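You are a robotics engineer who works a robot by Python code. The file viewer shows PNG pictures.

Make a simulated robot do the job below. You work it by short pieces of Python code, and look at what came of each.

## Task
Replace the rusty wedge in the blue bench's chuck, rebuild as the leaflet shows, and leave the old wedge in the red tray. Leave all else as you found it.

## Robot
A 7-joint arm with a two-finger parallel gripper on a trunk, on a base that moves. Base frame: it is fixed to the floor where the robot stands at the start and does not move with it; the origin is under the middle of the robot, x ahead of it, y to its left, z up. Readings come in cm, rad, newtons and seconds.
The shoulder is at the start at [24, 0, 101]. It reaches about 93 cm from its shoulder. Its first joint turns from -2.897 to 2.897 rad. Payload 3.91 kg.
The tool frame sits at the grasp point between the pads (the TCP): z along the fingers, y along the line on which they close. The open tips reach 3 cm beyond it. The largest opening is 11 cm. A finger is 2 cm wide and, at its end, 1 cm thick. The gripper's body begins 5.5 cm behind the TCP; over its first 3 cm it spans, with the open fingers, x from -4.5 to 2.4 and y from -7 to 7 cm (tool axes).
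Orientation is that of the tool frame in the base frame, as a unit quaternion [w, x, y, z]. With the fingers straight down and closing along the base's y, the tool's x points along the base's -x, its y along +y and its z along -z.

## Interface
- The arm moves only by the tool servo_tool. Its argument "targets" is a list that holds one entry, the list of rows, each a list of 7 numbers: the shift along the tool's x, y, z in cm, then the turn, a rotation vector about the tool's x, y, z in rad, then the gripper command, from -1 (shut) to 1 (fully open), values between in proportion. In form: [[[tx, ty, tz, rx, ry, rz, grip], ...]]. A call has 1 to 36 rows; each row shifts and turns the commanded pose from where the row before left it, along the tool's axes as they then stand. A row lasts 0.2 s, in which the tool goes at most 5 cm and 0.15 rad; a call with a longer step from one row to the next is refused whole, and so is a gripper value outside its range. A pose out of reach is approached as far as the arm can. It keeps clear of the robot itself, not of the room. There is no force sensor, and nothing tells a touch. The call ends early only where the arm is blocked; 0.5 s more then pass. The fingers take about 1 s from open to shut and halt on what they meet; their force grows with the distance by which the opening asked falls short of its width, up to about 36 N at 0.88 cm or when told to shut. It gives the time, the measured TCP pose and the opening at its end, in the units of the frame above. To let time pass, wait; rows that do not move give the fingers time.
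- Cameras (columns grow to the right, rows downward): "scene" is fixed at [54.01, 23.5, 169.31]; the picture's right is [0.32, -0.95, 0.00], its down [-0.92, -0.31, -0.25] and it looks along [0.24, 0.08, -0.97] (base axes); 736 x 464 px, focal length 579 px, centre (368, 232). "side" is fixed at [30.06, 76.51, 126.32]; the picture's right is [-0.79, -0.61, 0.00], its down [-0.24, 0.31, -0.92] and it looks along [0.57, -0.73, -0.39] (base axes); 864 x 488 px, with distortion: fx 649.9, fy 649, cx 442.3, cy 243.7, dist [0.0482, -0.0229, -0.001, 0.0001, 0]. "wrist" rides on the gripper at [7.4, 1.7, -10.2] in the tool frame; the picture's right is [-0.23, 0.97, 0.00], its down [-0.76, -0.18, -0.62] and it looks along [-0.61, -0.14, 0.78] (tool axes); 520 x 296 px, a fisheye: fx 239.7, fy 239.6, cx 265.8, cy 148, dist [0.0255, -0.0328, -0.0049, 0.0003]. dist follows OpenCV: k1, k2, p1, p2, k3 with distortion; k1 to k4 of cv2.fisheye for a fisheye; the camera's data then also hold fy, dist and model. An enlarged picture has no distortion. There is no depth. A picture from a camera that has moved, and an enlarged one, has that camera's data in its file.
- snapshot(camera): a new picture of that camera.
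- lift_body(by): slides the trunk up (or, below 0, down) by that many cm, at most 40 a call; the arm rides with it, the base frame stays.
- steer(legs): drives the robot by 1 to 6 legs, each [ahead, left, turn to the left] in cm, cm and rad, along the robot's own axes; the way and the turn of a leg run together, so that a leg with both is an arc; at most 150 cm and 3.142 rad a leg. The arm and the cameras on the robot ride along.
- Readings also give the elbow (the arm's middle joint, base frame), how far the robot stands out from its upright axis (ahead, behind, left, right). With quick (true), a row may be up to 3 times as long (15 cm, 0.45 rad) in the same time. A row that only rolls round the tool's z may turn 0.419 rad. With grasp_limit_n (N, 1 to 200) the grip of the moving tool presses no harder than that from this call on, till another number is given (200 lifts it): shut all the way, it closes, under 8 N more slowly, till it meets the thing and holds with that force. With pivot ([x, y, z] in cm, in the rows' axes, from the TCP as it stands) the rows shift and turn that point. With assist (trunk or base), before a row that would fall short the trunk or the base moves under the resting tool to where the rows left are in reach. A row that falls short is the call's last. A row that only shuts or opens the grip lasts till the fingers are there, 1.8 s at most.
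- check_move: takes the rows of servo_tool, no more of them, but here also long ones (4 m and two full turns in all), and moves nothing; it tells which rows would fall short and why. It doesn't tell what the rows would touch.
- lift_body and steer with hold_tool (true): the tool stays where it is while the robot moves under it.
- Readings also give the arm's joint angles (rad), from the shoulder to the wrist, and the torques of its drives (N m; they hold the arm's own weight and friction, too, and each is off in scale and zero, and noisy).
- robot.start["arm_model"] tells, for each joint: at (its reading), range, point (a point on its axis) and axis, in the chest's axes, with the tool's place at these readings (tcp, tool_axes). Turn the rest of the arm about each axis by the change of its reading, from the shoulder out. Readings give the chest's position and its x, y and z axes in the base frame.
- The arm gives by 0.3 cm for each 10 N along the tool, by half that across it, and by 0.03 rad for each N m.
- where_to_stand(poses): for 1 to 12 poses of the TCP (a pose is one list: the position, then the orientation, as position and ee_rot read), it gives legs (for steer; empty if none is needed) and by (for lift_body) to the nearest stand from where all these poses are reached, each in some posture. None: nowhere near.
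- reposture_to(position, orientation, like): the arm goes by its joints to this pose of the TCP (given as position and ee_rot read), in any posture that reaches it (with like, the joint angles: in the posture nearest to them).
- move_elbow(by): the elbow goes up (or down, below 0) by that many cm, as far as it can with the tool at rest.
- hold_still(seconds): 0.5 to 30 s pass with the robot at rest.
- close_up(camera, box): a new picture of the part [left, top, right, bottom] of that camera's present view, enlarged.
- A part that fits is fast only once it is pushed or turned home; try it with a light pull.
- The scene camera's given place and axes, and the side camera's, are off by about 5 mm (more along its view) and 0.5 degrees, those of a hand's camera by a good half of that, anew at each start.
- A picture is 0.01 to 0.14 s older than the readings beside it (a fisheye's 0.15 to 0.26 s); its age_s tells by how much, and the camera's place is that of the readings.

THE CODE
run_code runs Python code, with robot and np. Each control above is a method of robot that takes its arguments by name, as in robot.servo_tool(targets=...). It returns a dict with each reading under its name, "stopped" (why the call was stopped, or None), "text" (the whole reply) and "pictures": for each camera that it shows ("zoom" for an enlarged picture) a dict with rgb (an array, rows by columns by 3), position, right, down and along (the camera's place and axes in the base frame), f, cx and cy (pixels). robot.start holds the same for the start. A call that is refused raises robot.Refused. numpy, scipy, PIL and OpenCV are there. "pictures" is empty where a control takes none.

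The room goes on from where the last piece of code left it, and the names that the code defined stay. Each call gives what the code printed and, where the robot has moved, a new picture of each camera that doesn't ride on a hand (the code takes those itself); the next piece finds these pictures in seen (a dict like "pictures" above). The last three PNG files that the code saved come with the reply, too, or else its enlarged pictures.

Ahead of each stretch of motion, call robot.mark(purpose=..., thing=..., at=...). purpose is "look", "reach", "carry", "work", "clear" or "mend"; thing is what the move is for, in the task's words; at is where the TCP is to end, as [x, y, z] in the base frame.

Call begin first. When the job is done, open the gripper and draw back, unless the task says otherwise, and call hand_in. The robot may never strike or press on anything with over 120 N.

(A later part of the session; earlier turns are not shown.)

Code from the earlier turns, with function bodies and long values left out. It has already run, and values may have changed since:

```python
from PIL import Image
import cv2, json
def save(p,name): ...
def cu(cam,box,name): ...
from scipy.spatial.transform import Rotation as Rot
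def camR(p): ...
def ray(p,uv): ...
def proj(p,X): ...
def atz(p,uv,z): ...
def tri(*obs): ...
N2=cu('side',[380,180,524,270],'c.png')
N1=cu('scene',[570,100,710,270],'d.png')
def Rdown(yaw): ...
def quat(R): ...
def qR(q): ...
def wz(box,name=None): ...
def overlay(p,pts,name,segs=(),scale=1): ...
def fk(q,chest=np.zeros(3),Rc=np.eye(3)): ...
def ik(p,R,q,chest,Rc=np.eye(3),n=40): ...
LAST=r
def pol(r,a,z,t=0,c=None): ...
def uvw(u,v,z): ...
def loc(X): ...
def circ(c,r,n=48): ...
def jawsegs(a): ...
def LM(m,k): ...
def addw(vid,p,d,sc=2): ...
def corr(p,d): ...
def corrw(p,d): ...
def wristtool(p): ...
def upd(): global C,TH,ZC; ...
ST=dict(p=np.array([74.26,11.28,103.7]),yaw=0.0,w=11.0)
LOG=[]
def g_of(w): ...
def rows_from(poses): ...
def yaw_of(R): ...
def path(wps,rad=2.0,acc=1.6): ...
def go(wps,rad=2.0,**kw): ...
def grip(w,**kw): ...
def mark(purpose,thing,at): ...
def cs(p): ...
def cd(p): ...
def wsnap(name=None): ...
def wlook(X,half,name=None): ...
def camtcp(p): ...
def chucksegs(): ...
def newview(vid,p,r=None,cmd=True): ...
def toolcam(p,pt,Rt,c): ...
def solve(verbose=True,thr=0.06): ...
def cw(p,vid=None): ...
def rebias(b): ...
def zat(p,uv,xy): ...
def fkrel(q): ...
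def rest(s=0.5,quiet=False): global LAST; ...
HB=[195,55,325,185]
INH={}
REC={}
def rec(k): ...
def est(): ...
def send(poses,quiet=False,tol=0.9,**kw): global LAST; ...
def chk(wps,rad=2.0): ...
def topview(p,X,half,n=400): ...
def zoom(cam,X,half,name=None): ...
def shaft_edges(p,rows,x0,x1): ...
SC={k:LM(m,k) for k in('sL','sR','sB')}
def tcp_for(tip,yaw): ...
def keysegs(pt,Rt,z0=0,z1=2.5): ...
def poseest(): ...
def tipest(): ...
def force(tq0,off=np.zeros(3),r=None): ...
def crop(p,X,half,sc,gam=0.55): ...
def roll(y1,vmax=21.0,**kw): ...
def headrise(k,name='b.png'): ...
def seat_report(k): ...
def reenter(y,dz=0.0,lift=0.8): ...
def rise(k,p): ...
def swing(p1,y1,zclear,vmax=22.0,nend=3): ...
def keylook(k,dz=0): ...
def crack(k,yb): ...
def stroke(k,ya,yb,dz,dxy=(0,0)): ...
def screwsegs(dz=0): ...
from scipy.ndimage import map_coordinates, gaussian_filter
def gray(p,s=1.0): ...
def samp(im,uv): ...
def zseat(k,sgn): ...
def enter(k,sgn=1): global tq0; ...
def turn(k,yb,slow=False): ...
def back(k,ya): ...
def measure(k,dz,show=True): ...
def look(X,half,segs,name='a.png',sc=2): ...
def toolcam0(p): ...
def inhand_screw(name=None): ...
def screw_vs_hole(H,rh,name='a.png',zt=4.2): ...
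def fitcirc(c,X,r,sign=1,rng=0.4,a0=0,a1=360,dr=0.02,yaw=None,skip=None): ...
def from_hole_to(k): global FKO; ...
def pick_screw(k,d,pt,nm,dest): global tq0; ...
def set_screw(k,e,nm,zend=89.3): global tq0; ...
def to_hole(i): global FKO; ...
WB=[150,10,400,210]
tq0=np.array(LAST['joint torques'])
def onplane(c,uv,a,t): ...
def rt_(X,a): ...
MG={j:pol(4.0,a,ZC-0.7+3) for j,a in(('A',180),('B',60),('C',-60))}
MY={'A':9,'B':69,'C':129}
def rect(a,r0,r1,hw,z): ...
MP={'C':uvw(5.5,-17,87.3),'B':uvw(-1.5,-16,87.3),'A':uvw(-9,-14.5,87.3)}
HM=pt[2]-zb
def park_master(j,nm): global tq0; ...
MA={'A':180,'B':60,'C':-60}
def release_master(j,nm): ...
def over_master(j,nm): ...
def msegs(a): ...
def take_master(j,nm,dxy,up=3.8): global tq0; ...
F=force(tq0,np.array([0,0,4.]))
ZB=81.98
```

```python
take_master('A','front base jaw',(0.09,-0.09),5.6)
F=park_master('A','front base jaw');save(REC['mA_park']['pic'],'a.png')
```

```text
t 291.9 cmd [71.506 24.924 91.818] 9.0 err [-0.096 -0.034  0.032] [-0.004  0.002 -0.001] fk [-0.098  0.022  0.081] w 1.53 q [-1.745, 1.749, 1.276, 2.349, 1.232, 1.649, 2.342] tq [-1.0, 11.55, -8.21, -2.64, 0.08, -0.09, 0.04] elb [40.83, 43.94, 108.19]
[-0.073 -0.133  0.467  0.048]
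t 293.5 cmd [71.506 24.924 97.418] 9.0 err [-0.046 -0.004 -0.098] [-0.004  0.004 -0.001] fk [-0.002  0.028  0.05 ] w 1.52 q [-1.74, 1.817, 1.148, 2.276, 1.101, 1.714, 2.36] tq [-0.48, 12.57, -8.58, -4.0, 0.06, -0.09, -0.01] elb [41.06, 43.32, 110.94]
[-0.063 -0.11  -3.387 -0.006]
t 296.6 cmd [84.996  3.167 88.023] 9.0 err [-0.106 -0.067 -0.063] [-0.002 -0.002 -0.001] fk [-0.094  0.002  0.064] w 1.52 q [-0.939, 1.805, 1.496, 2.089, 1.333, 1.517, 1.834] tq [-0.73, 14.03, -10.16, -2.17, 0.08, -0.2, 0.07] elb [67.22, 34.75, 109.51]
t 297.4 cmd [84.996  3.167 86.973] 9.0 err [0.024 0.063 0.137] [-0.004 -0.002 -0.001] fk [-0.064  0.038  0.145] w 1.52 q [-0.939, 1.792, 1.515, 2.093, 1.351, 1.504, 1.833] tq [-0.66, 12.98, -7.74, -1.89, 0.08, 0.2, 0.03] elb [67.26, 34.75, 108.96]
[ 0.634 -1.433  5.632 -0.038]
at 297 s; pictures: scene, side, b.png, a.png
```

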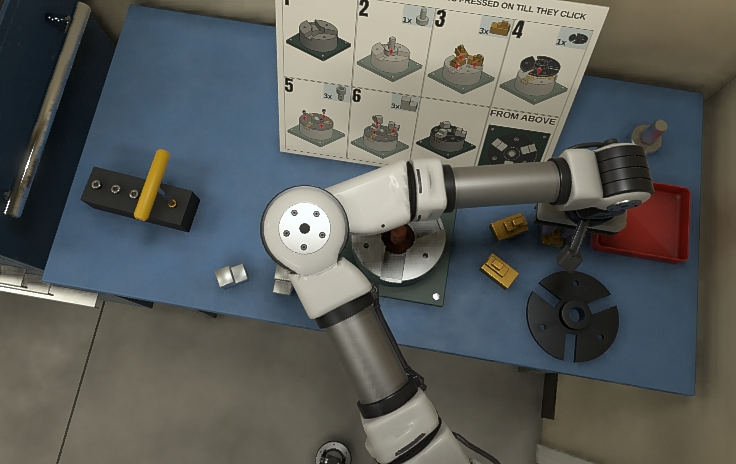

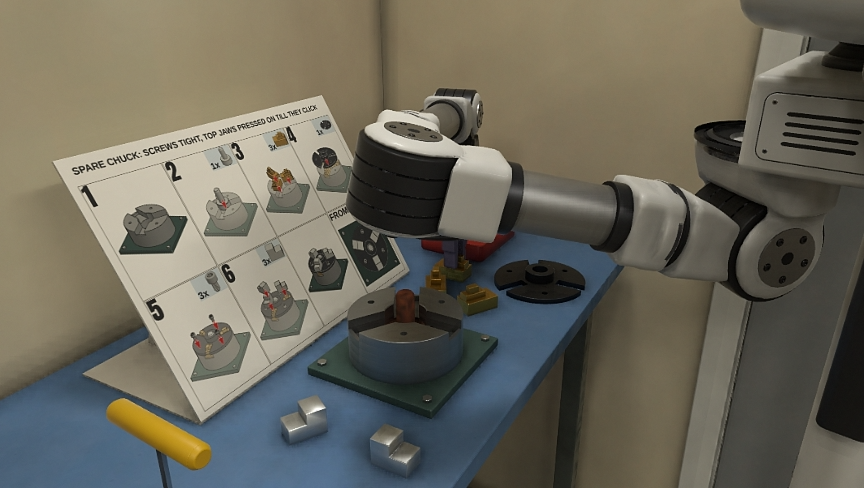

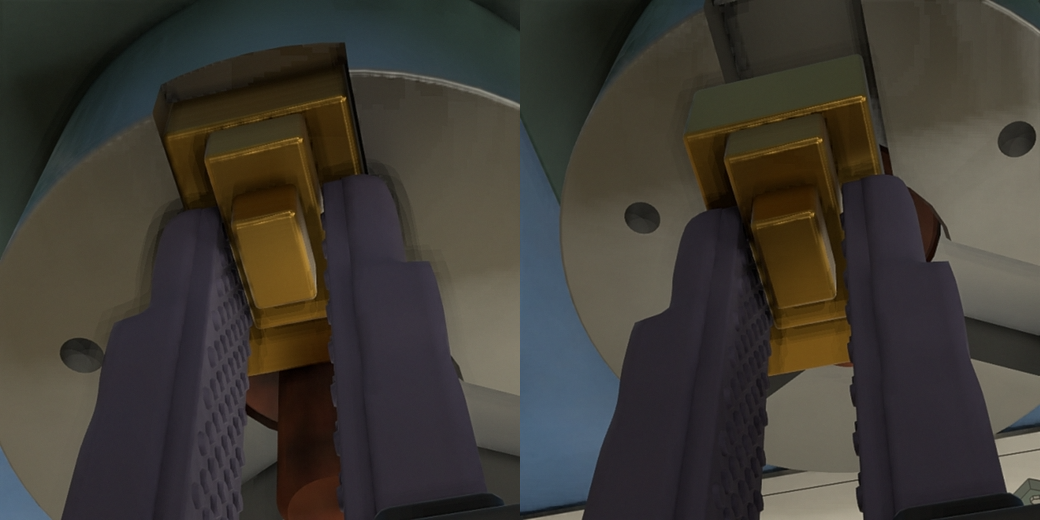

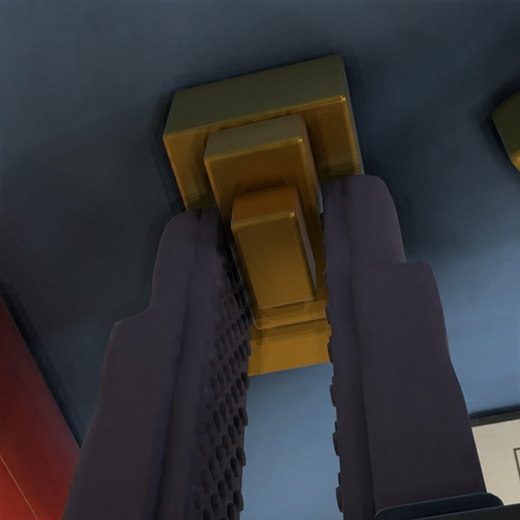

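```python
release_master('A','front base jaw')
NT,e=tri((cs(N1),(532,69)),(cd(N2),(165,67)));NS,e2_=tri((cs(N1),(492,104)),(cd(N2),(169,203)));print(NT,e,NS,e2_, 'base z',zat(cd(N2),(171,262),NS))
TR=np.array([tri((cs(N1),a),(cd(N2),b))[0] for a,b in [((354,393),(598,358)),((376,205),(268,286)),((610,245),(465,162)),((603,441),(771,220))]]);print(TR,TR.mean(0))
WG=pol(0,0,ZC+1.7+1.0);h=WG+[0,0,2.6];p=ST['p']
mark('reach','rusty wedge',WG)
go([(p+[0,0,2.5],None,None,1.5),(np.r_[p[:2]+[-0.5,1.5],96.5],None,None,4),(h+[0,0,1.8],9,3.8,4.5),(h,None,None,1.2)],rad=3.0);rest()
c,pt,Rt=look(pol(0,0,ZC),60,[circ(pol(0,0,ZC+1.7),0.9),circ(pol(0,0,ZC-0.88),2.65)]);print(pt-WG)
```

```text
[104.632  -7.077  88.918] [0.008, 0.008] [104.679  -7.139  84.024] [0.025, 0.025] base z 81.85158989701469
[[ 84.319  -3.126  85.122]
 [ 95.821  -1.8    84.909]
 [ 97.892 -15.006  84.804]
 [ 86.458 -16.711  84.888]] [91.122 -9.161 84.931]
t 301.3 cmd [75.367 25.639 94.818] 9.0 err [ 0.003  0.121 -0.188] [-0.002 -0.006 -0.001] fk [-0.082  0.187 -0.097] w 3.79 q [-1.642, 1.763, 1.244, 2.208, 1.222, 1.707, 2.363] tq [-0.47, 13.09, -8.59, -3.0, -0.06, -0.03, -0.01] elb [44.33, 44.1, 109.08]
rest t 301.8 err [ 0.033  0.111 -0.158] [-0.002 -0.006 -0.001] w 3.79 q [-1.641, 1.763, 1.244, 2.206, 1.222, 1.707, 2.363] tq [-0.65, 12.99, -8.53, -2.7, 0.0, -0.09, 0.01]
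[-0.031  0.186  2.585]
at 302 s; pictures: scene, side, c.png, a.png
```

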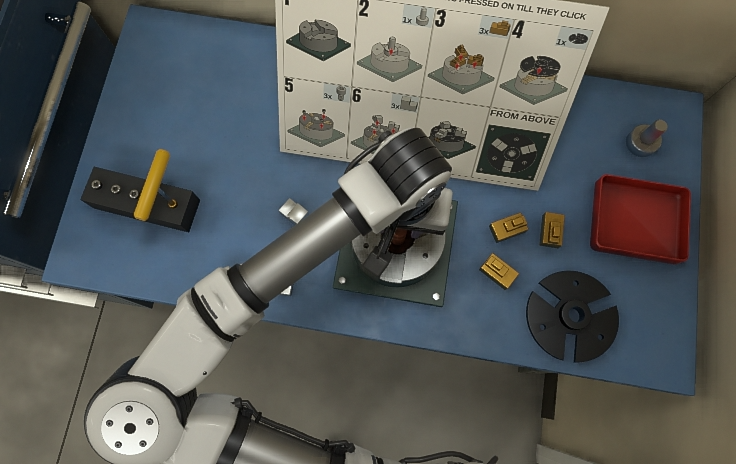

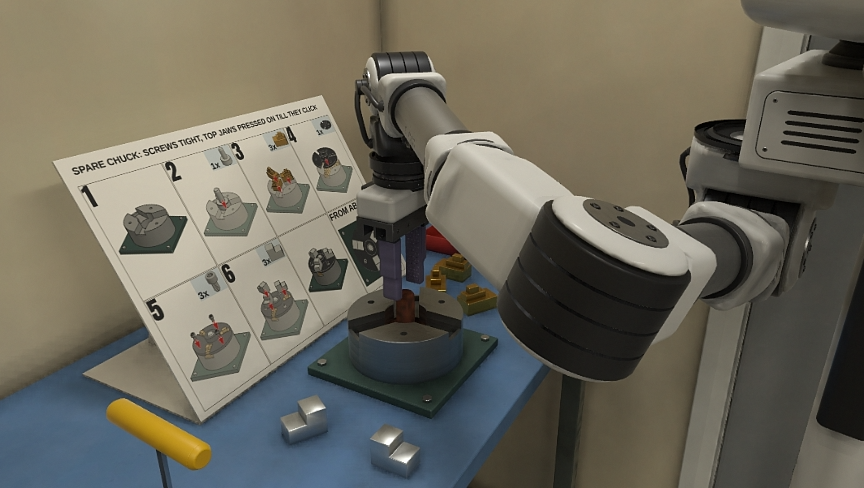

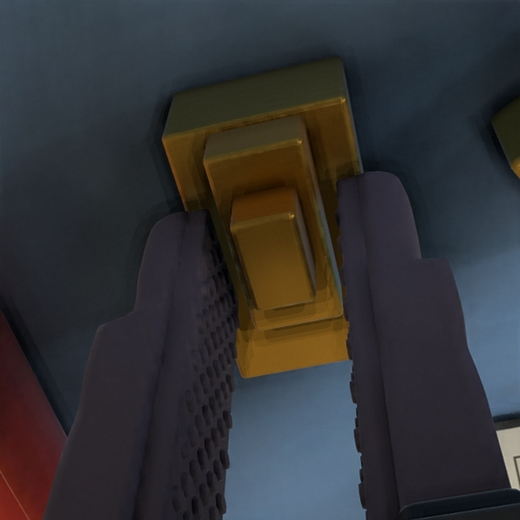

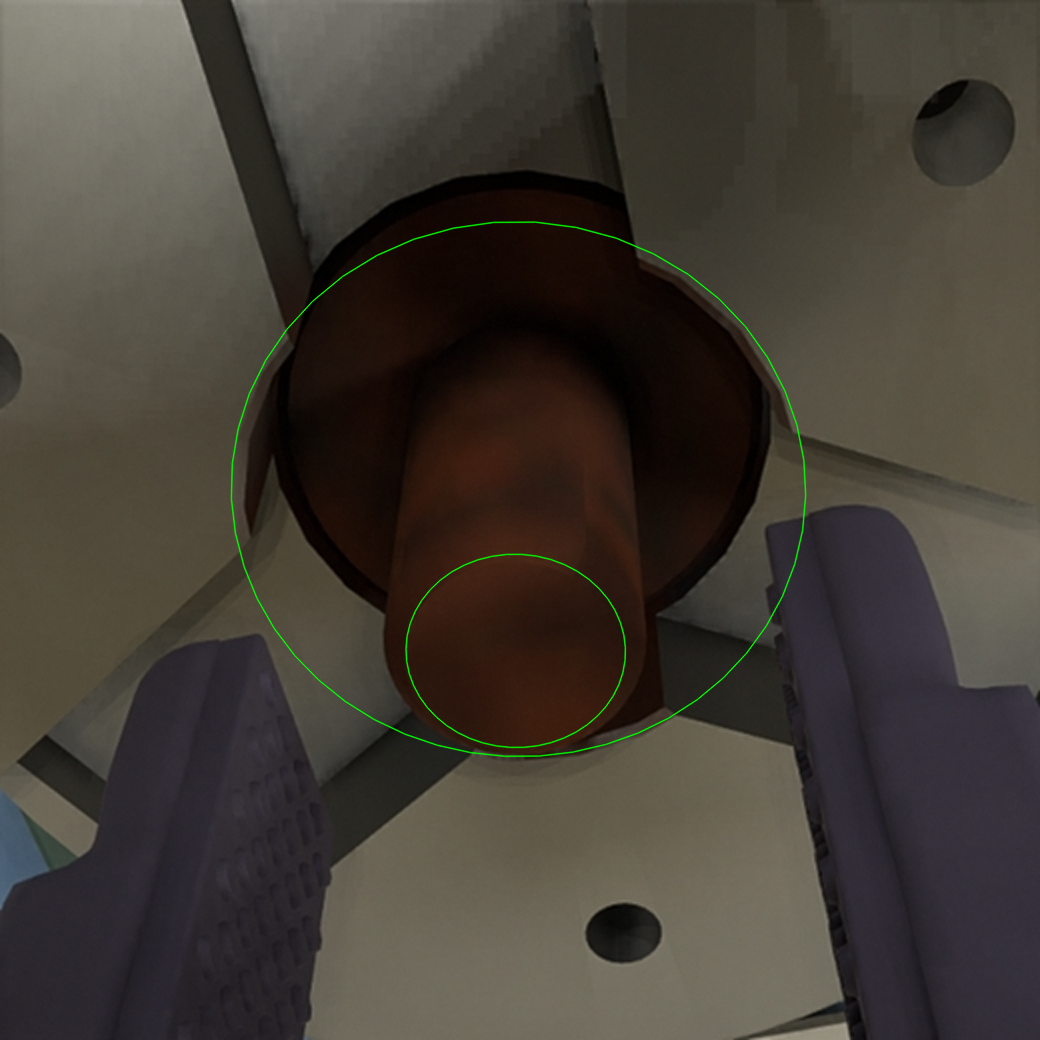

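```python
tq0=np.mean([l[7] for l in LOG[-2:]],0)
p=WG+[0.02,-0.14,0.03]
go([(p,None,3.3,1.2)],quiet=True)
grip(0);print(force(tq0,np.array([0,0,2.])))
if not 1.9<LAST['gripper_width']<2.4: raise RuntimeError('bad grip')
rec('w_seat');REC['w_seat']['pic']=wz(HB,'b.png');WZ=poseest()[0][2];print(WZ)
TC=np.r_[TR.mean(0)[:2],82.15+WZ-84.15]
mark('carry','rusty wedge',TC)
go([(p+[0,0,2.5],None,None,0.7),(p+[0,0,6.3],None,None,1.6)]);print(force(tq0,np.array([0,0,2.])))
rec('w_up');REC['w_up']['pic']=wz(HB,'a.png');T=cu('side',[345,230,465,340],'c.png')
pt,Rt=poseest();print('foot below TCP',pt[2]-zat(cd(T),(436,300),pt))
```

```text
t 303.7 cmd [75.387 25.499 92.248] 9.0 err [-0.117  0.061 -0.068] [-0.002  0.002  0.001] fk [-0.065  0.078 -0.132] w 2.15 q [-1.637, 1.733, 1.302, 2.234, 1.272, 1.679, 2.351] tq [-0.74, 12.96, -8.81, -2.78, 0.28, -0.26, 0.05] elb [44.42, 43.77, 107.88]
[-1.517 -0.585  0.573  0.052]
92.18191658184814
t 305.4 cmd [75.387 25.499 98.548] 9.0 err [ 0.103  0.041 -0.028] [-0.004  0.002  0.001] fk [0.004 0.102 0.111] w 2.15 q [-1.628, 1.819, 1.171, 2.15, 1.134, 1.754, 2.372] tq [-0.95, 12.92, -9.65, -3.7, 0.07, -0.12, 0.03] elb [44.73, 43.22, 110.9]
[-0.505 -0.286 -3.342  0.026]
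foot below TCP 8.098851592740033
at 305 s; pictures: scene, side, b.png, a.png, c.png
```

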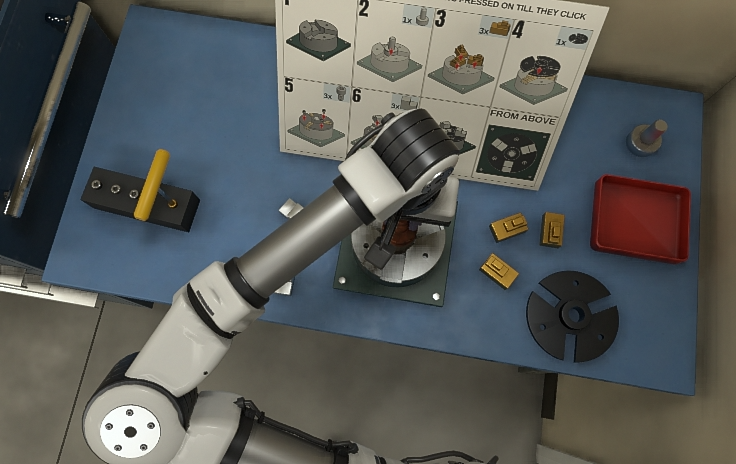

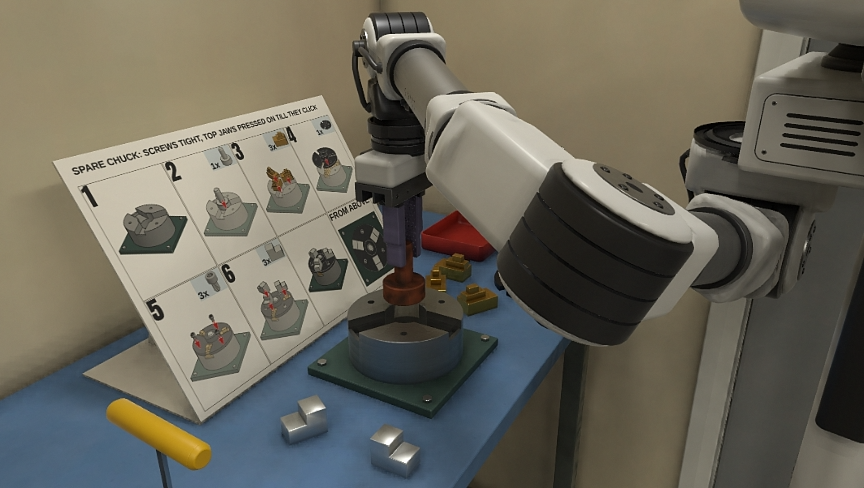

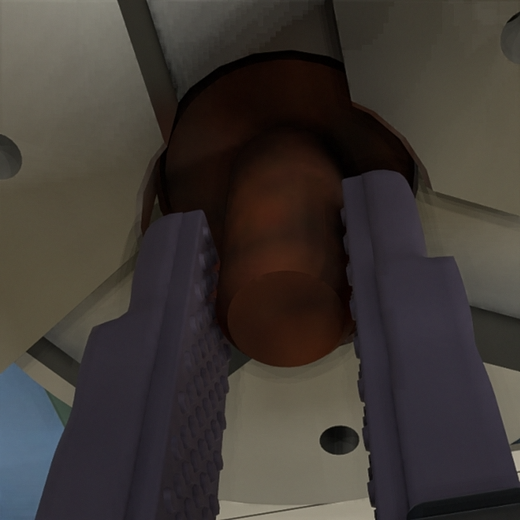

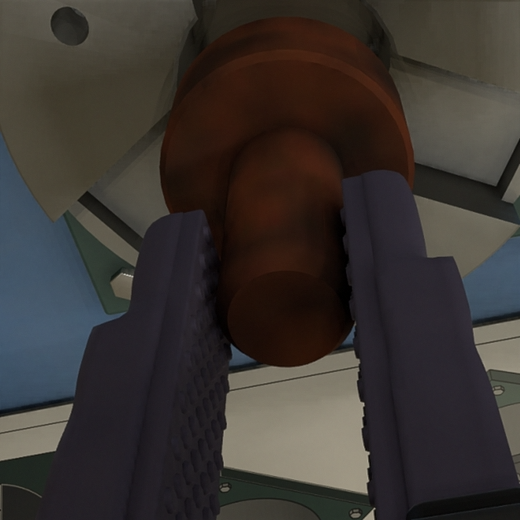

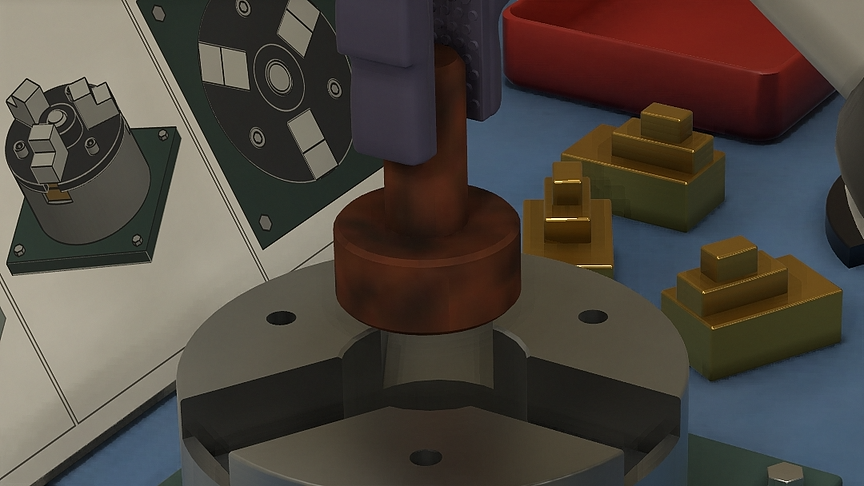

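```python
TC[2]=90.15
wps=[(np.r_[TC[:2],98.0],None,None,4.0),(TC+[0,0,1.0],None,None,2.5)]
chk(wps+[(TC,None,None,1),(TC+[0,0,5],None,None,3),(NT+[0,0,6],None,None,3),(NT+[0,0,1],None,None,3)])
go(wps,rad=3.5);tq0=np.array(LAST['joint torques'])
go([(TC,None,None,0.5)]);F=force(tq0,np.array([0,0,8.]));print(F)
n=0
while F[2]<3 and n<3:
    send([(ST['p']-[0,0,0.15],ST['yaw'],0)]);F=force(tq0,np.array([0,0,8.]));print(F);n+=1
wz(WB,'a.png');T=zoom('side',TC-[0,0,5],60,'b.png')
```

```text
24 every row is in reach
t 308.8 cmd [91.122 -9.161 91.15 ] 9.0 err [-0.012  0.041 -0.03 ] [ 0.    -0.002  0.003] fk [-0.095  0.107  0.124] w 2.15 q [-0.543, 1.876, 1.55, 1.745, 1.269, 1.539, 1.784] tq [-1.17, 17.64, -11.78, -2.76, -0.02, -0.05, 0.02] elb [74.91, 23.24, 111.89]
t 309.8 cmd [91.122 -9.161 90.15 ] 9.0 err [ 0.048 -0.049  0.03 ] [ 0.    -0.002  0.003] fk [-0.079  0.076  0.153] w 2.15 q [-0.541, 1.864, 1.564, 1.751, 1.283, 1.527, 1.782] tq [-0.5, 16.71, -11.01, -2.93, 0.11, -0.2, 0.05] elb [75.26, 23.46, 111.52]
[-0.618  0.355  2.393  0.031]
t 310.3 cmd [91.122 -9.161 90.   ] 9.0 err [ 0.058 -0.039  0.17 ] [0.    0.    0.003] fk [-0.035  0.065  0.343] w 2.15 q [-0.541, 1.873, 1.571, 1.749, 1.274, 1.518, 1.785] tq [-0.93, 16.13, -10.22, -2.71, 0.03, -0.06, 0.05] elb [74.78, 23.15, 111.23]
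[-0.192 -0.021  4.062  0.028]
at 310 s; pictures: scene, side, a.png, b.png
```

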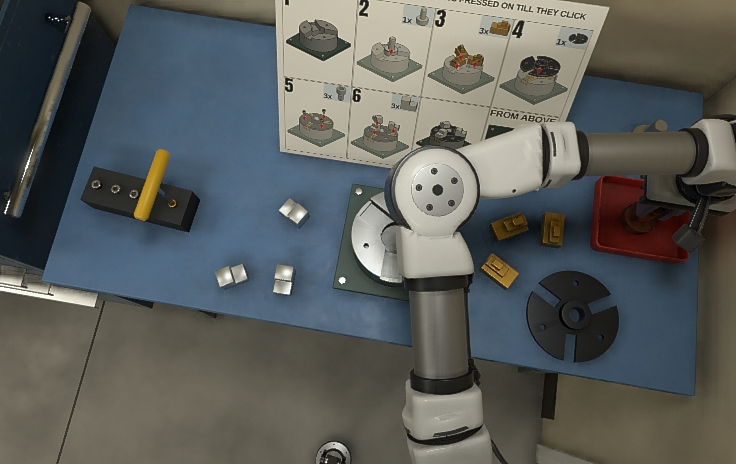

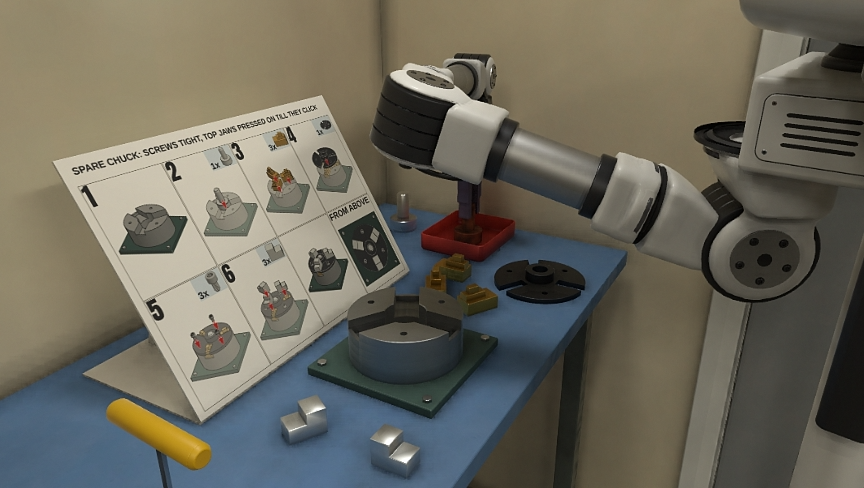

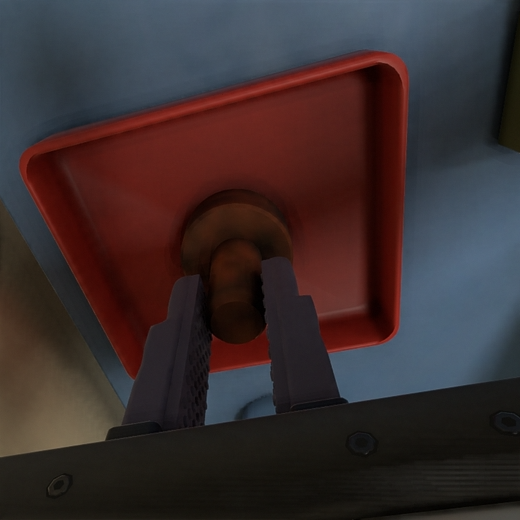

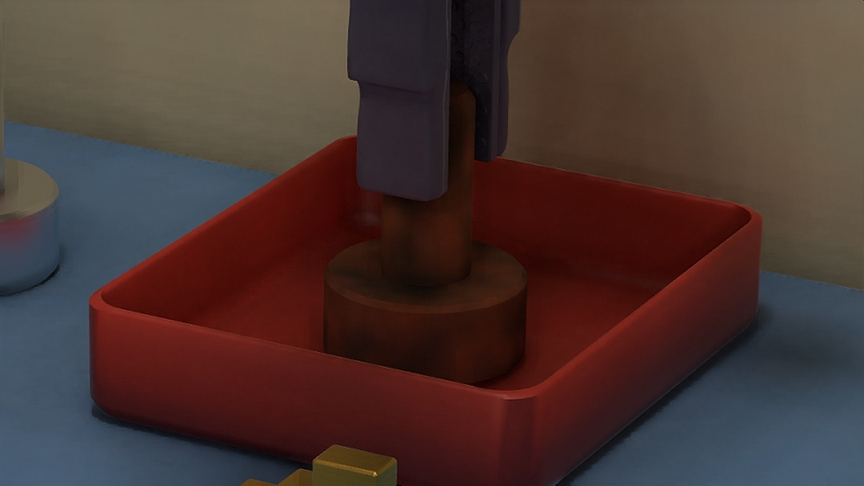

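```python
mark('clear','rusty wedge',ST['p']+[0,0,4]);grip(3.9,quiet=True)
NG=np.r_[NS[:2],89.95];h=NG+[0.03,-0.03,2.7];p=ST['p']
mark('reach','new wedge',NG)
go([(p+[0,0,4.5],None,None,1.8),(h+[0,0,1.8],None,None,3.5),(h,None,None,1.2)],rad=1.8);rest()
c,pt,Rt=look(np.r_[NS[:2],86],60,[circ(np.r_[NS[:2],88.95],0.9),circ(np.r_[NS[:2],84.05],2.4)]);print(pt-NG)
X1_,s1=fitcirc(c,np.r_[NS[:2],88.95],0.9,0);X2_,s2=fitcirc(c,np.r_[NS[:2],84.05],2.3,0,a0=-100,a1=120);print(X1_-pt,s1,X2_-pt,s2)
```

```text
t 313.4 cmd [104.709  -7.169  92.65 ] 9.0 err [ 0.021  0.059 -0.18 ] [0.    0.    0.003] fk [-0.097  0.082  0.068] w 3.89 q [-0.339, 1.831, 1.618, 1.157, 1.314, 1.632, 2.164] tq [-0.85, 20.87, -8.73, -1.81, 0.1, -0.19, -0.03] elb [77.88, 16.88, 109.81]
rest t 313.9 err [ 0.031  0.039 -0.23 ] [ 0.    -0.002  0.003] w 3.89 q [-0.339, 1.829, 1.618, 1.159, 1.316, 1.632, 2.162] tq [-0.8, 20.52, -8.71, -2.02, -0.02, -0.05, 0.03]
[-0.073  0.032  2.528]
[-0.077 -0.017 -3.528] 0.2711080616148862 [-0.117 -0.172 -8.428] 0.2807001054772468
at 314 s; pictures: scene, side, a.png
```

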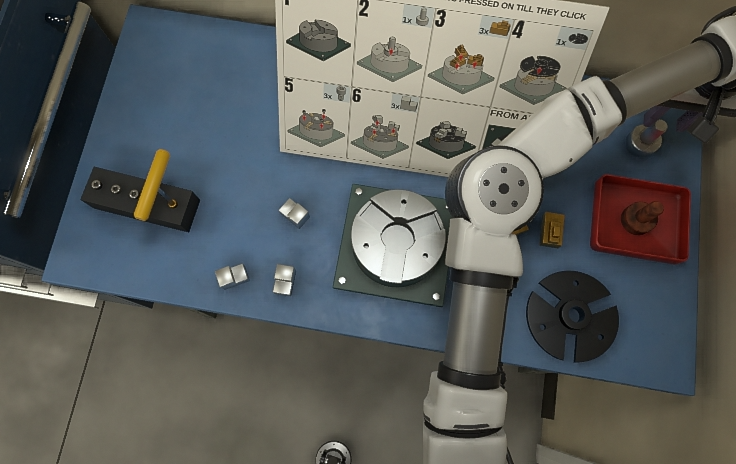

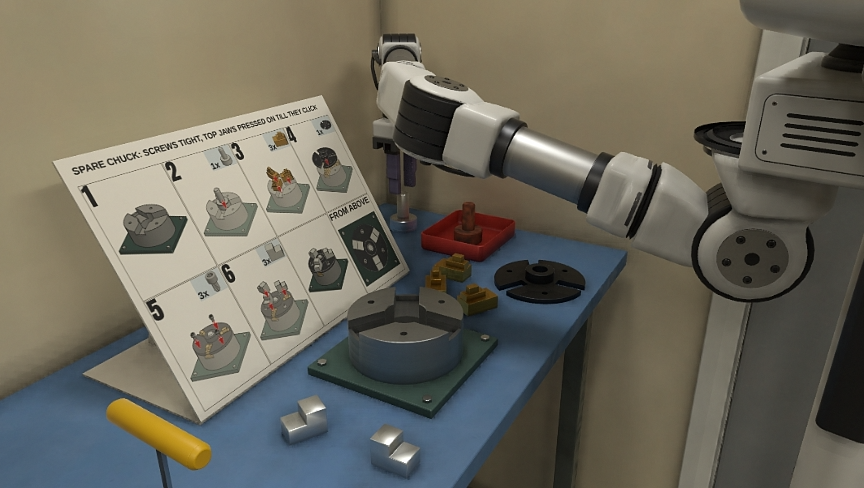

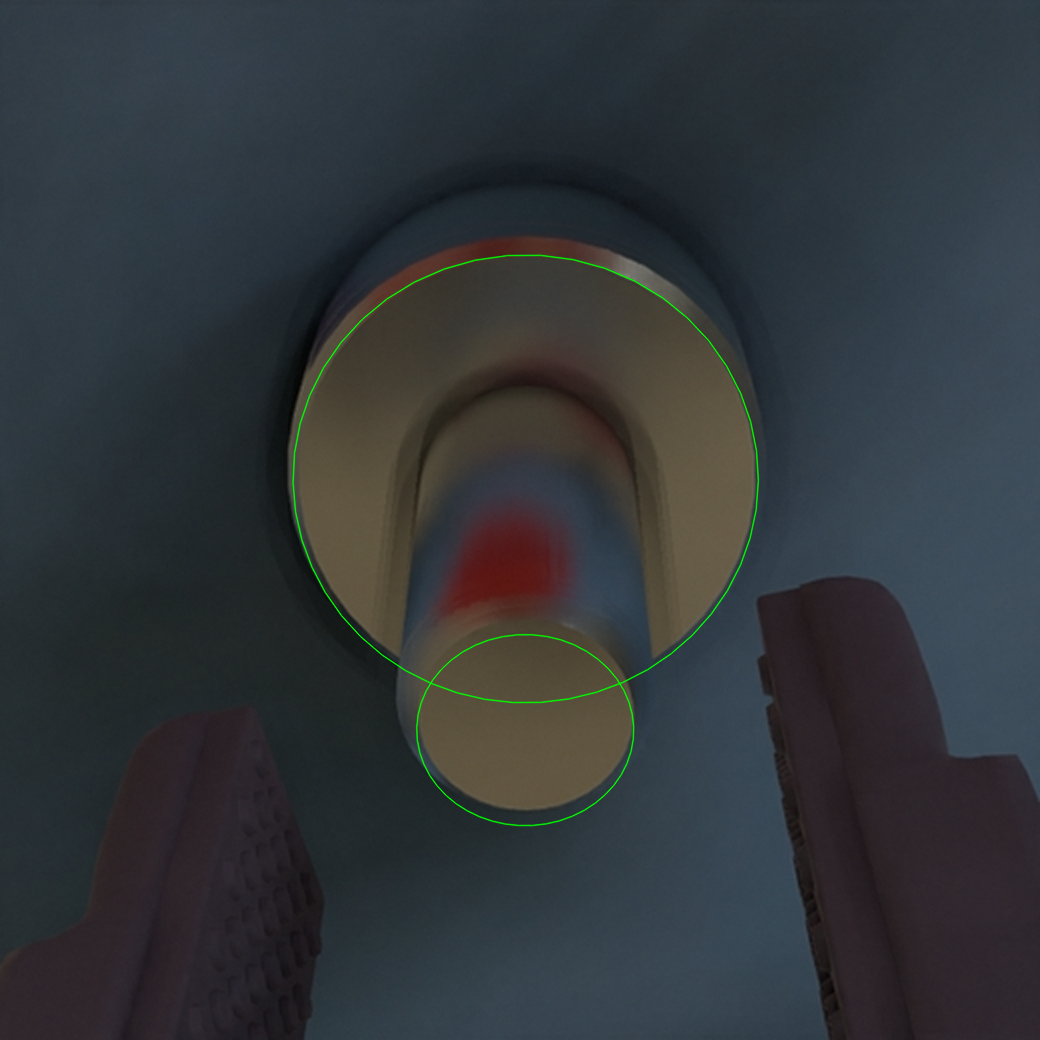

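```python
tq0=np.mean([l[7] for l in LOG[-2:]],0)
p=np.r_[ST['p'][:2]+[-0.03,-0.03],90.05]
go([(p,None,3.2,1.2)],quiet=True)
grip(0);print(force(tq0,np.array([0,0,2.])))
if not 1.9<LAST['gripper_width']<2.4: raise RuntimeError('bad grip')
A1=wz(HB);print(poseest()[0])
mark('carry','new wedge',WG)
h=np.r_[WG[:2]+[0.03,-0.1],ZC-0.88+8.0+0.7]
go([(p+[0,0,1.5],None,None,0.8),(np.r_[p[:2]+[-1,0.3],99.5],None,None,3),(np.r_[uvw(3,-27,0)[:2],99.5],None,None,4),(np.r_[h[:2],99.3],None,None,4),(h,None,None,1.0)],rad=3.0);rest()
A2=wz(HB);Image.fromarray(np.hstack([REC['w_up']['pic']['rgb'],A1['rgb'],A2['rgb']]).astype(np.uint8)).save('b.png')
pt,Rt=poseest();print(pt+Rt@[0,0,8]-pol(0,0,ZC-0.88))
ws=[circ(pt+Rt@[0,0,z],r_) for z,r_ in((1.0,0.9),(5.9,2.4),(7.9,2.5))]
holes=[circ(np.r_[SC[k_][:2],ZC-0.88],0.4) for k_ in SC]
c,pt,Rt=look(pol(0,0,ZC),60,ws+[circ(pol(0,0,ZC-0.88),2.65)]+holes)
T=zoom('side',pol(0,0,ZC+0.5),45);overlay(cd(T),[],'c.png',ws+[circ(pol(0,0,ZC-0.88),2.65)])
```

```text
t 315.7 cmd [104.679  -7.199  90.05 ] 9.0 err [-0.039 -0.021 -0.06 ] [ 0.    -0.002  0.003] fk [-0.101 -0.027  0.124] w 2.21 q [-0.344, 1.799, 1.637, 1.183, 1.337, 1.597, 2.15] tq [-0.67, 20.81, -8.79, -2.24, -0.04, 0.06, 0.04] elb [77.82, 16.99, 108.82]
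[ 0.768 -0.365 -0.624  0.037]
[104.586  -7.211  90.002]
t 320.3 cmd [75.397 25.539 97.338] 9.0 err [-0.167  0.051  0.062] [ 0.    -0.002  0.003] fk [-0.084  0.05  -0.042] w 2.21 q [-1.623, 1.775, 1.182, 2.175, 1.176, 1.761, 2.354] tq [-0.94, 13.34, -10.15, -3.56, -0.05, -0.04, 0.07] elb [45.15, 43.26, 109.82]
rest t 320.8 err [-0.177  0.041  0.092] [0.    0.    0.003] w 2.21 q [-1.623, 1.777, 1.182, 2.175, 1.176, 1.761, 2.354] tq [-0.59, 13.95, -10.12, -3.63, -0.02, -0.05, 0.02]
[-0.07  -0.032  0.819]
at 321 s; pictures: scene, side, b.png, a.png, c.png
```

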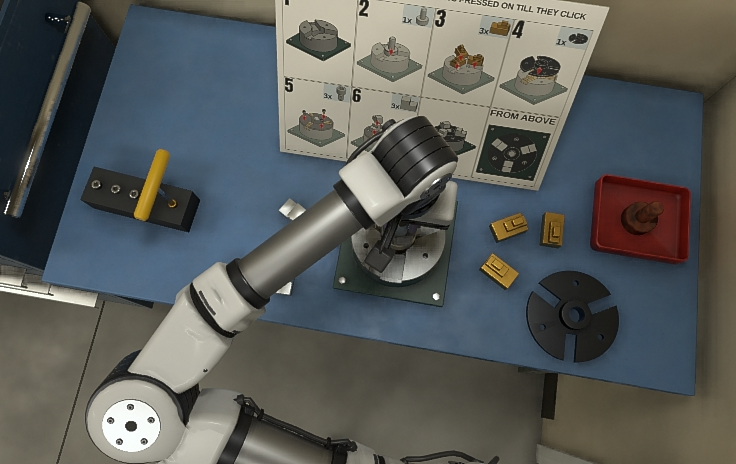

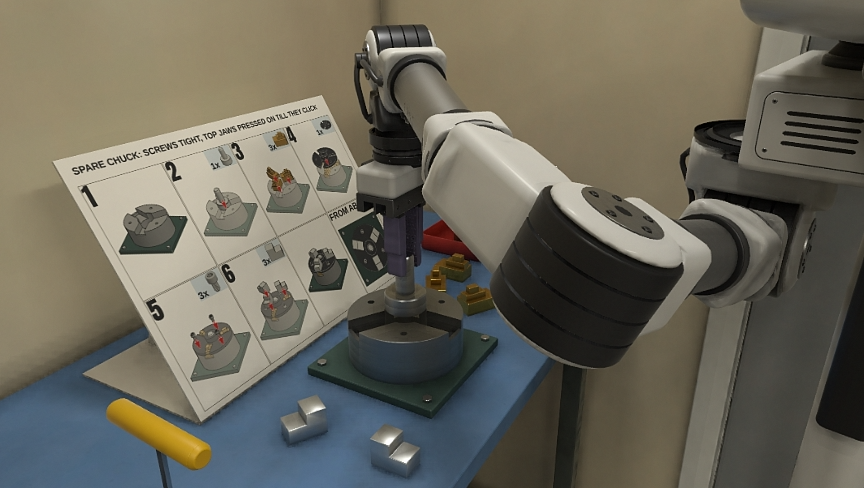

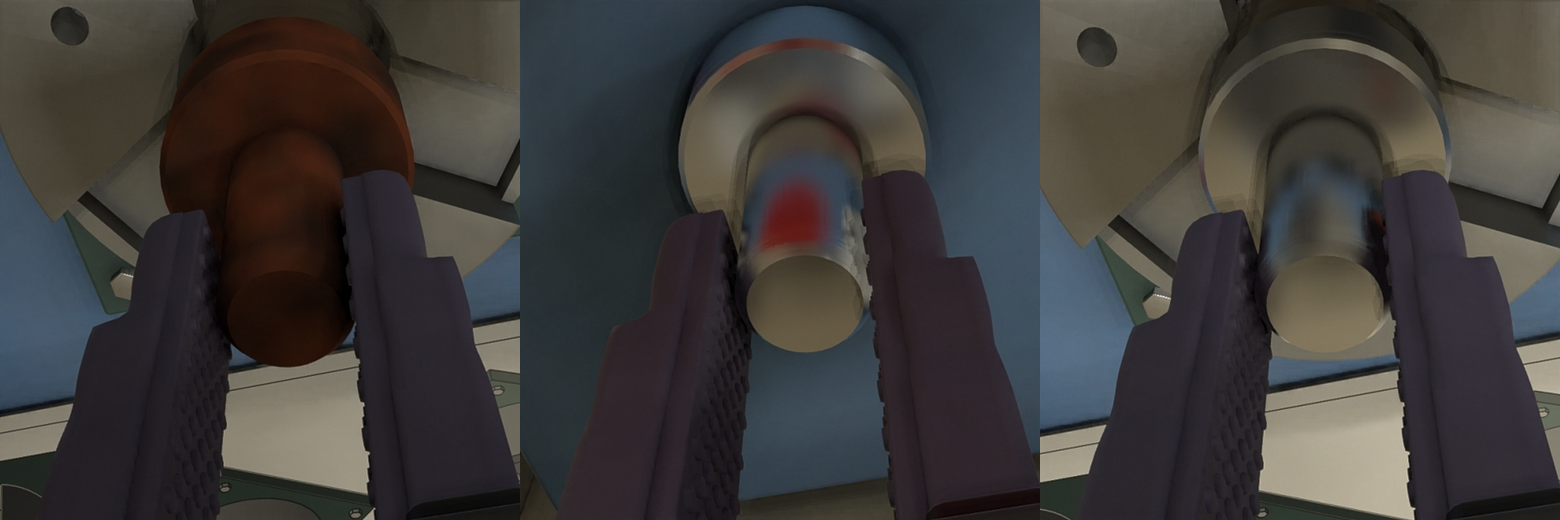

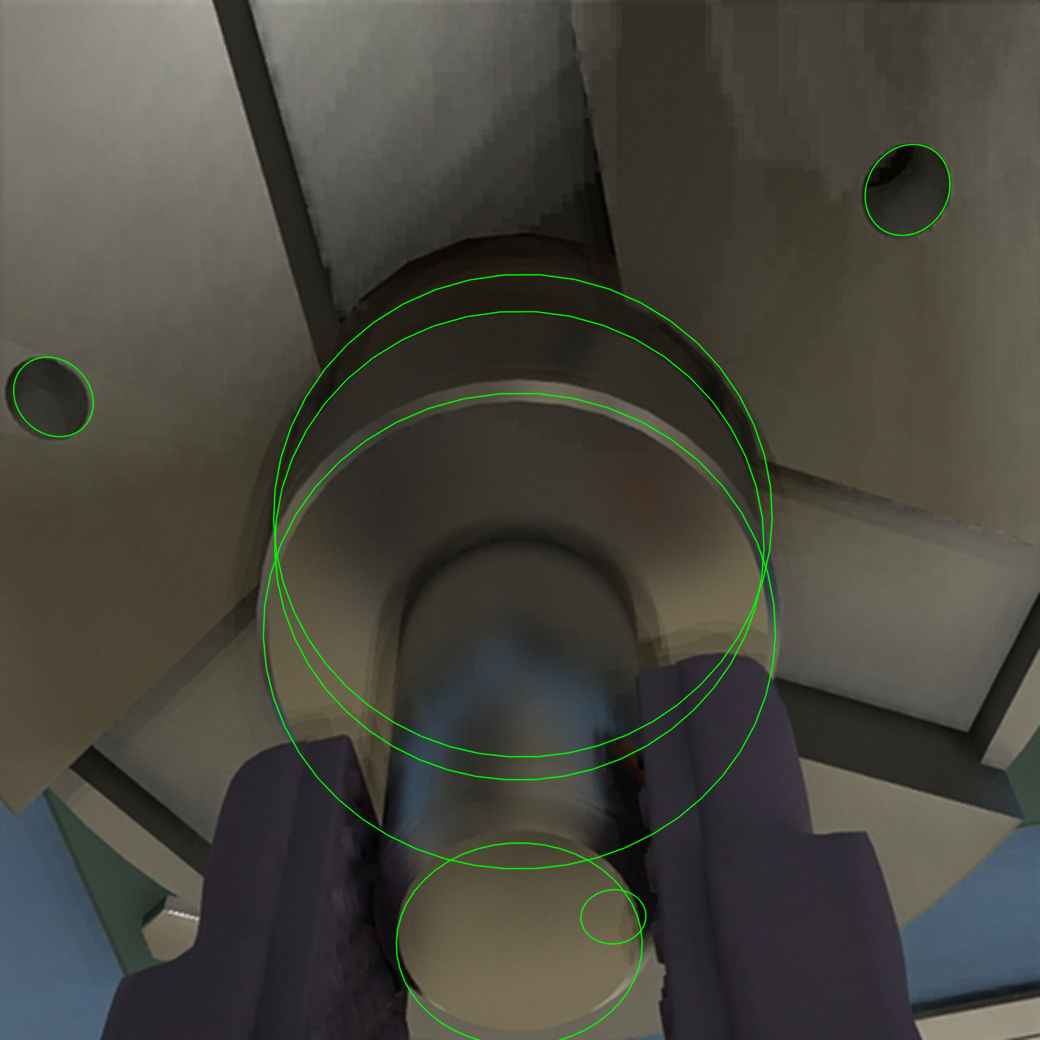

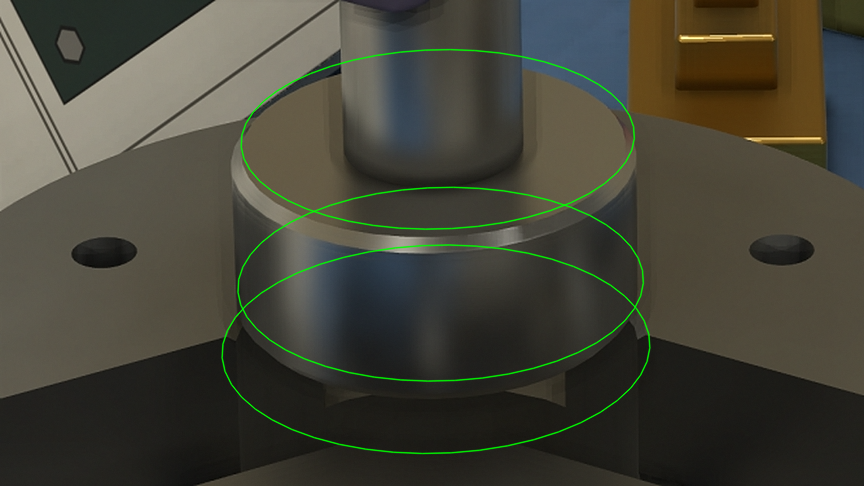

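```python
tq0=np.mean([l[7] for l in LOG[-2:]],0);O8=np.array([0,0,8.])
p=ST['p']+[0.02,0.01,0];y=ST['yaw']
send([(p-[0,0,a],y,0) for a in(0.15,0.45,0.8,1.15,1.4)]);F=force(tq0,O8);print(F)
if F[2]<5:
    go([(np.r_[p[:2],92.8],None,None,0.8),(np.r_[p[:2],92.25],None,None,0.35)]);F=force(tq0,O8);print(F,poseest()[0])
T=cu('side',[335,260,479,341],'c.png');wz(HB,'b.png')
```

```text
t 322.2 cmd [75.417 25.549 95.938] 9.0 err [-0.137 -0.019 -0.028] [0.    0.    0.003] fk [-0.121  0.102 -0.065] w 2.21 q [-1.627, 1.756, 1.21, 2.194, 1.206, 1.745, 2.351] tq [-0.46, 13.62, -9.93, -3.14, 0.04, -0.13, -0.03] elb [44.87, 43.87, 108.78]
[-0.366  0.027  1.456 -0.07 ]
t 323.9 cmd [75.417 25.549 92.25 ] 9.0 err [0.043 0.141 0.21 ] [ 0.    -0.002  0.003] fk [-0.022  0.052  0.309] w 2.21 q [-1.632, 1.726, 1.286, 2.231, 1.274, 1.696, 2.346] tq [-0.68, 12.98, -8.84, -2.27, 0.03, -0.24, 0.04] elb [44.8, 44.22, 107.3]
[-0.66   0.25   5.626  0.002] [75.394 25.627 92.432]
at 324 s; pictures: scene, side, c.png, b.png
```

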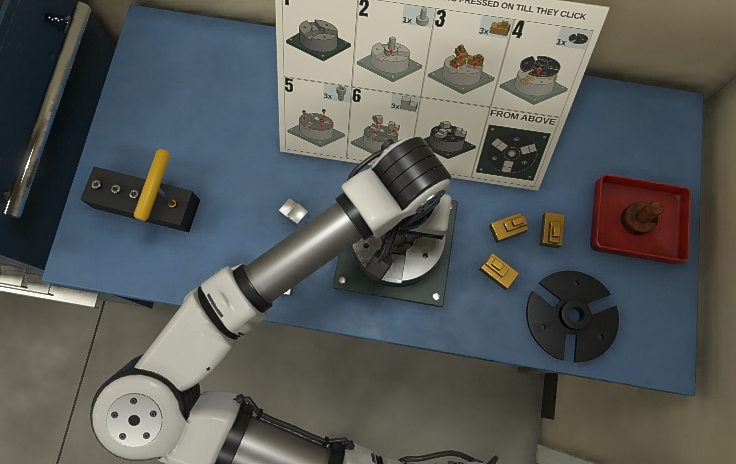

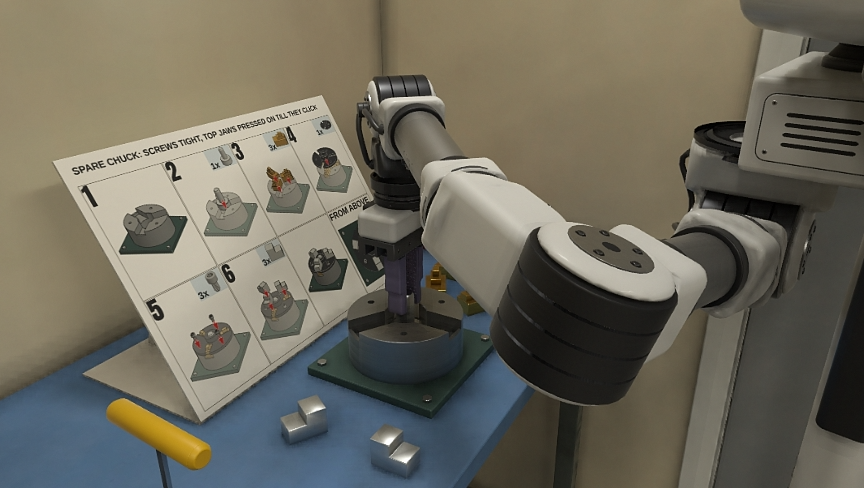

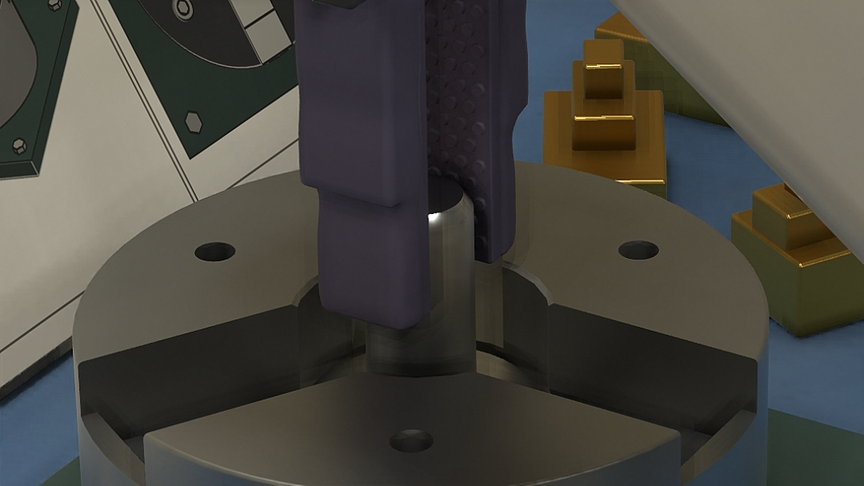

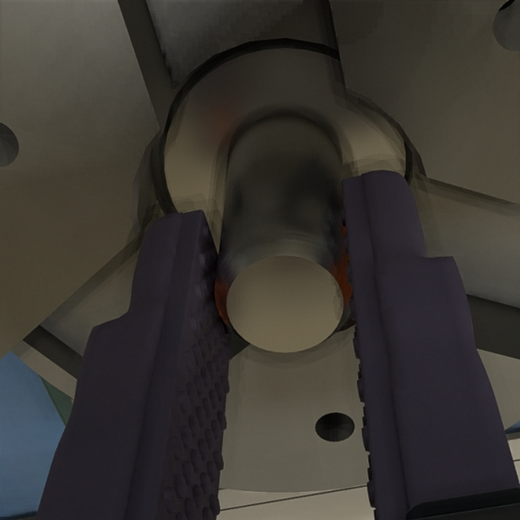

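```python
mark('clear','new wedge',ST['p']+[0,0,4]);grip(3.6,quiet=True);WN=cu('side',[335,260,479,341],'c.png')
def fitpoly(c,polys,rng=0.3,rot=(0,),n=14,dr=0.025):
    """best xy shift (and turn about the centroid) of 3D edges on picture edges"""
    col=np.log(gaussian_filter(np.asarray(c['rgb']).astype(float),(0.9,0.9,0))+10);im=col.mean(2)
    Pp=[];Nn=[]
    for pl in polys:
        for a,b in zip(pl[:-1],pl[1:]):
            d=(b-a);L_=np.linalg.norm(d);nn=np.array([d[1],-d[0],0])/L_
            for t in np.linspace(0.1,0.9,max(3,int(L_*7))): Pp.append(a+d*t);Nn.append(nn)
    Pp=np.array(Pp);Nn=np.array(Nn);cen=Pp.mean(0);best=(-1,)
    for th in rot:
        Rz=Rot.from_euler('z',th,degrees=True).as_matrix();Q=(Pp-cen)@Rz.T+cen;N2_=Nn@Rz.T
        ui=proj(c,Q-N2_*dr);uo=proj(c,Q+N2_*dr);u0=proj(c,Q);Jx=(proj(c,Q+[.1,0,0])-u0)*10;Jy=(proj(c,Q+[0,.1,0])-u0)*10
        g=np.arange(-rng,rng+1e-6,0.012);sh=g[:,None,None,None]*Jx+g[None,:,None,None]*Jy
        d=(np.abs(samp(im,ui+sh)-samp(im,uo+sh))**0.6).mean(-1);i,j=np.unravel_index(d.argmax(),d.shape)
        if d.max()>best[0]: best=(d.max(),np.array([g[i],g[j],0]),th)
    return best
def shift_vs(ref,cur,box):
    f=lambda p:(lambda g:np.hypot(cv2.Sobel(g,cv2.CV_32F,1,0),cv2.Sobel(g,cv2.CV_32F,0,1))**0.5)(np.log(gray(p,1.2)+10).astype(np.float32))
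    A,B=f(ref),f(cur);x0,y0,x1,y1=box;m_=min(30,y0)
    R_=cv2.matchTemplate(B[y0-m_:y1+30,x0-20:x1+20],A[y0:y1,x0:x1],cv2.TM_CCOEFF_NORMED);iy,ix=np.unravel_index(R_.argmax(),R_.shape)
    return int(ix-20),int(iy-m_),round(float(R_.max()),2)
def fetch_master(j,nm):
    global tq0
    R_=REC['m'+j+'_park'];g=R_['cmd'].copy();g[2]=ZB+HM+0.02;p=ST['p'];mark('reach',nm,g)
    go([(p+[0,0,2.5],None,None,1.5),(np.r_[p[:2]+[0.3,-1.5],96.5],None,None,4),(np.r_[g[:2],95],R_['yaw'],3.0,4.5),(g+[0,0,2],None,None,2.5),(g,None,None,1.0)],rad=3.0);rest(quiet=True)
    A=wz(HB);print('shift vs release picture',shift_vs(REC['m'+j+'_open']['pic'],A,MBOX[j]),'fk diff',fkrel(LAST['joint angles'])-REC['m'+j+'_open']['fk'])
    Image.fromarray(np.hstack([REC['m'+j+'_open']['pic']['rgb'],A['rgb']]).astype(np.uint8)).save('a.png')
    tq0=np.mean([l[7] for l in LOG[-2:]],0)
MBOX={'A':(190,50,340,170),'C':(190,50,340,170),'B':(170,40,350,170)}
fetch_master('A','front base jaw')
```

```text
t 327.5 cmd [84.996  3.167 87.043] 9.0 err [-0.106  0.083  0.047] [-0.     0.002  0.003] fk [-0.079 -0.003 -0.084] w 2.97 q [-0.937, 1.829, 1.541, 2.091, 1.328, 1.468, 1.838] tq [-0.39, 13.44, -9.05, -2.25, 0.05, -0.15, -0.01] elb [66.75, 34.41, 110.32]
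shift vs release picture (5, -1, 0.93) fk diff [-0.003 -0.017  0.004]
at 328 s; pictures: scene, side, c.png, a.png
```

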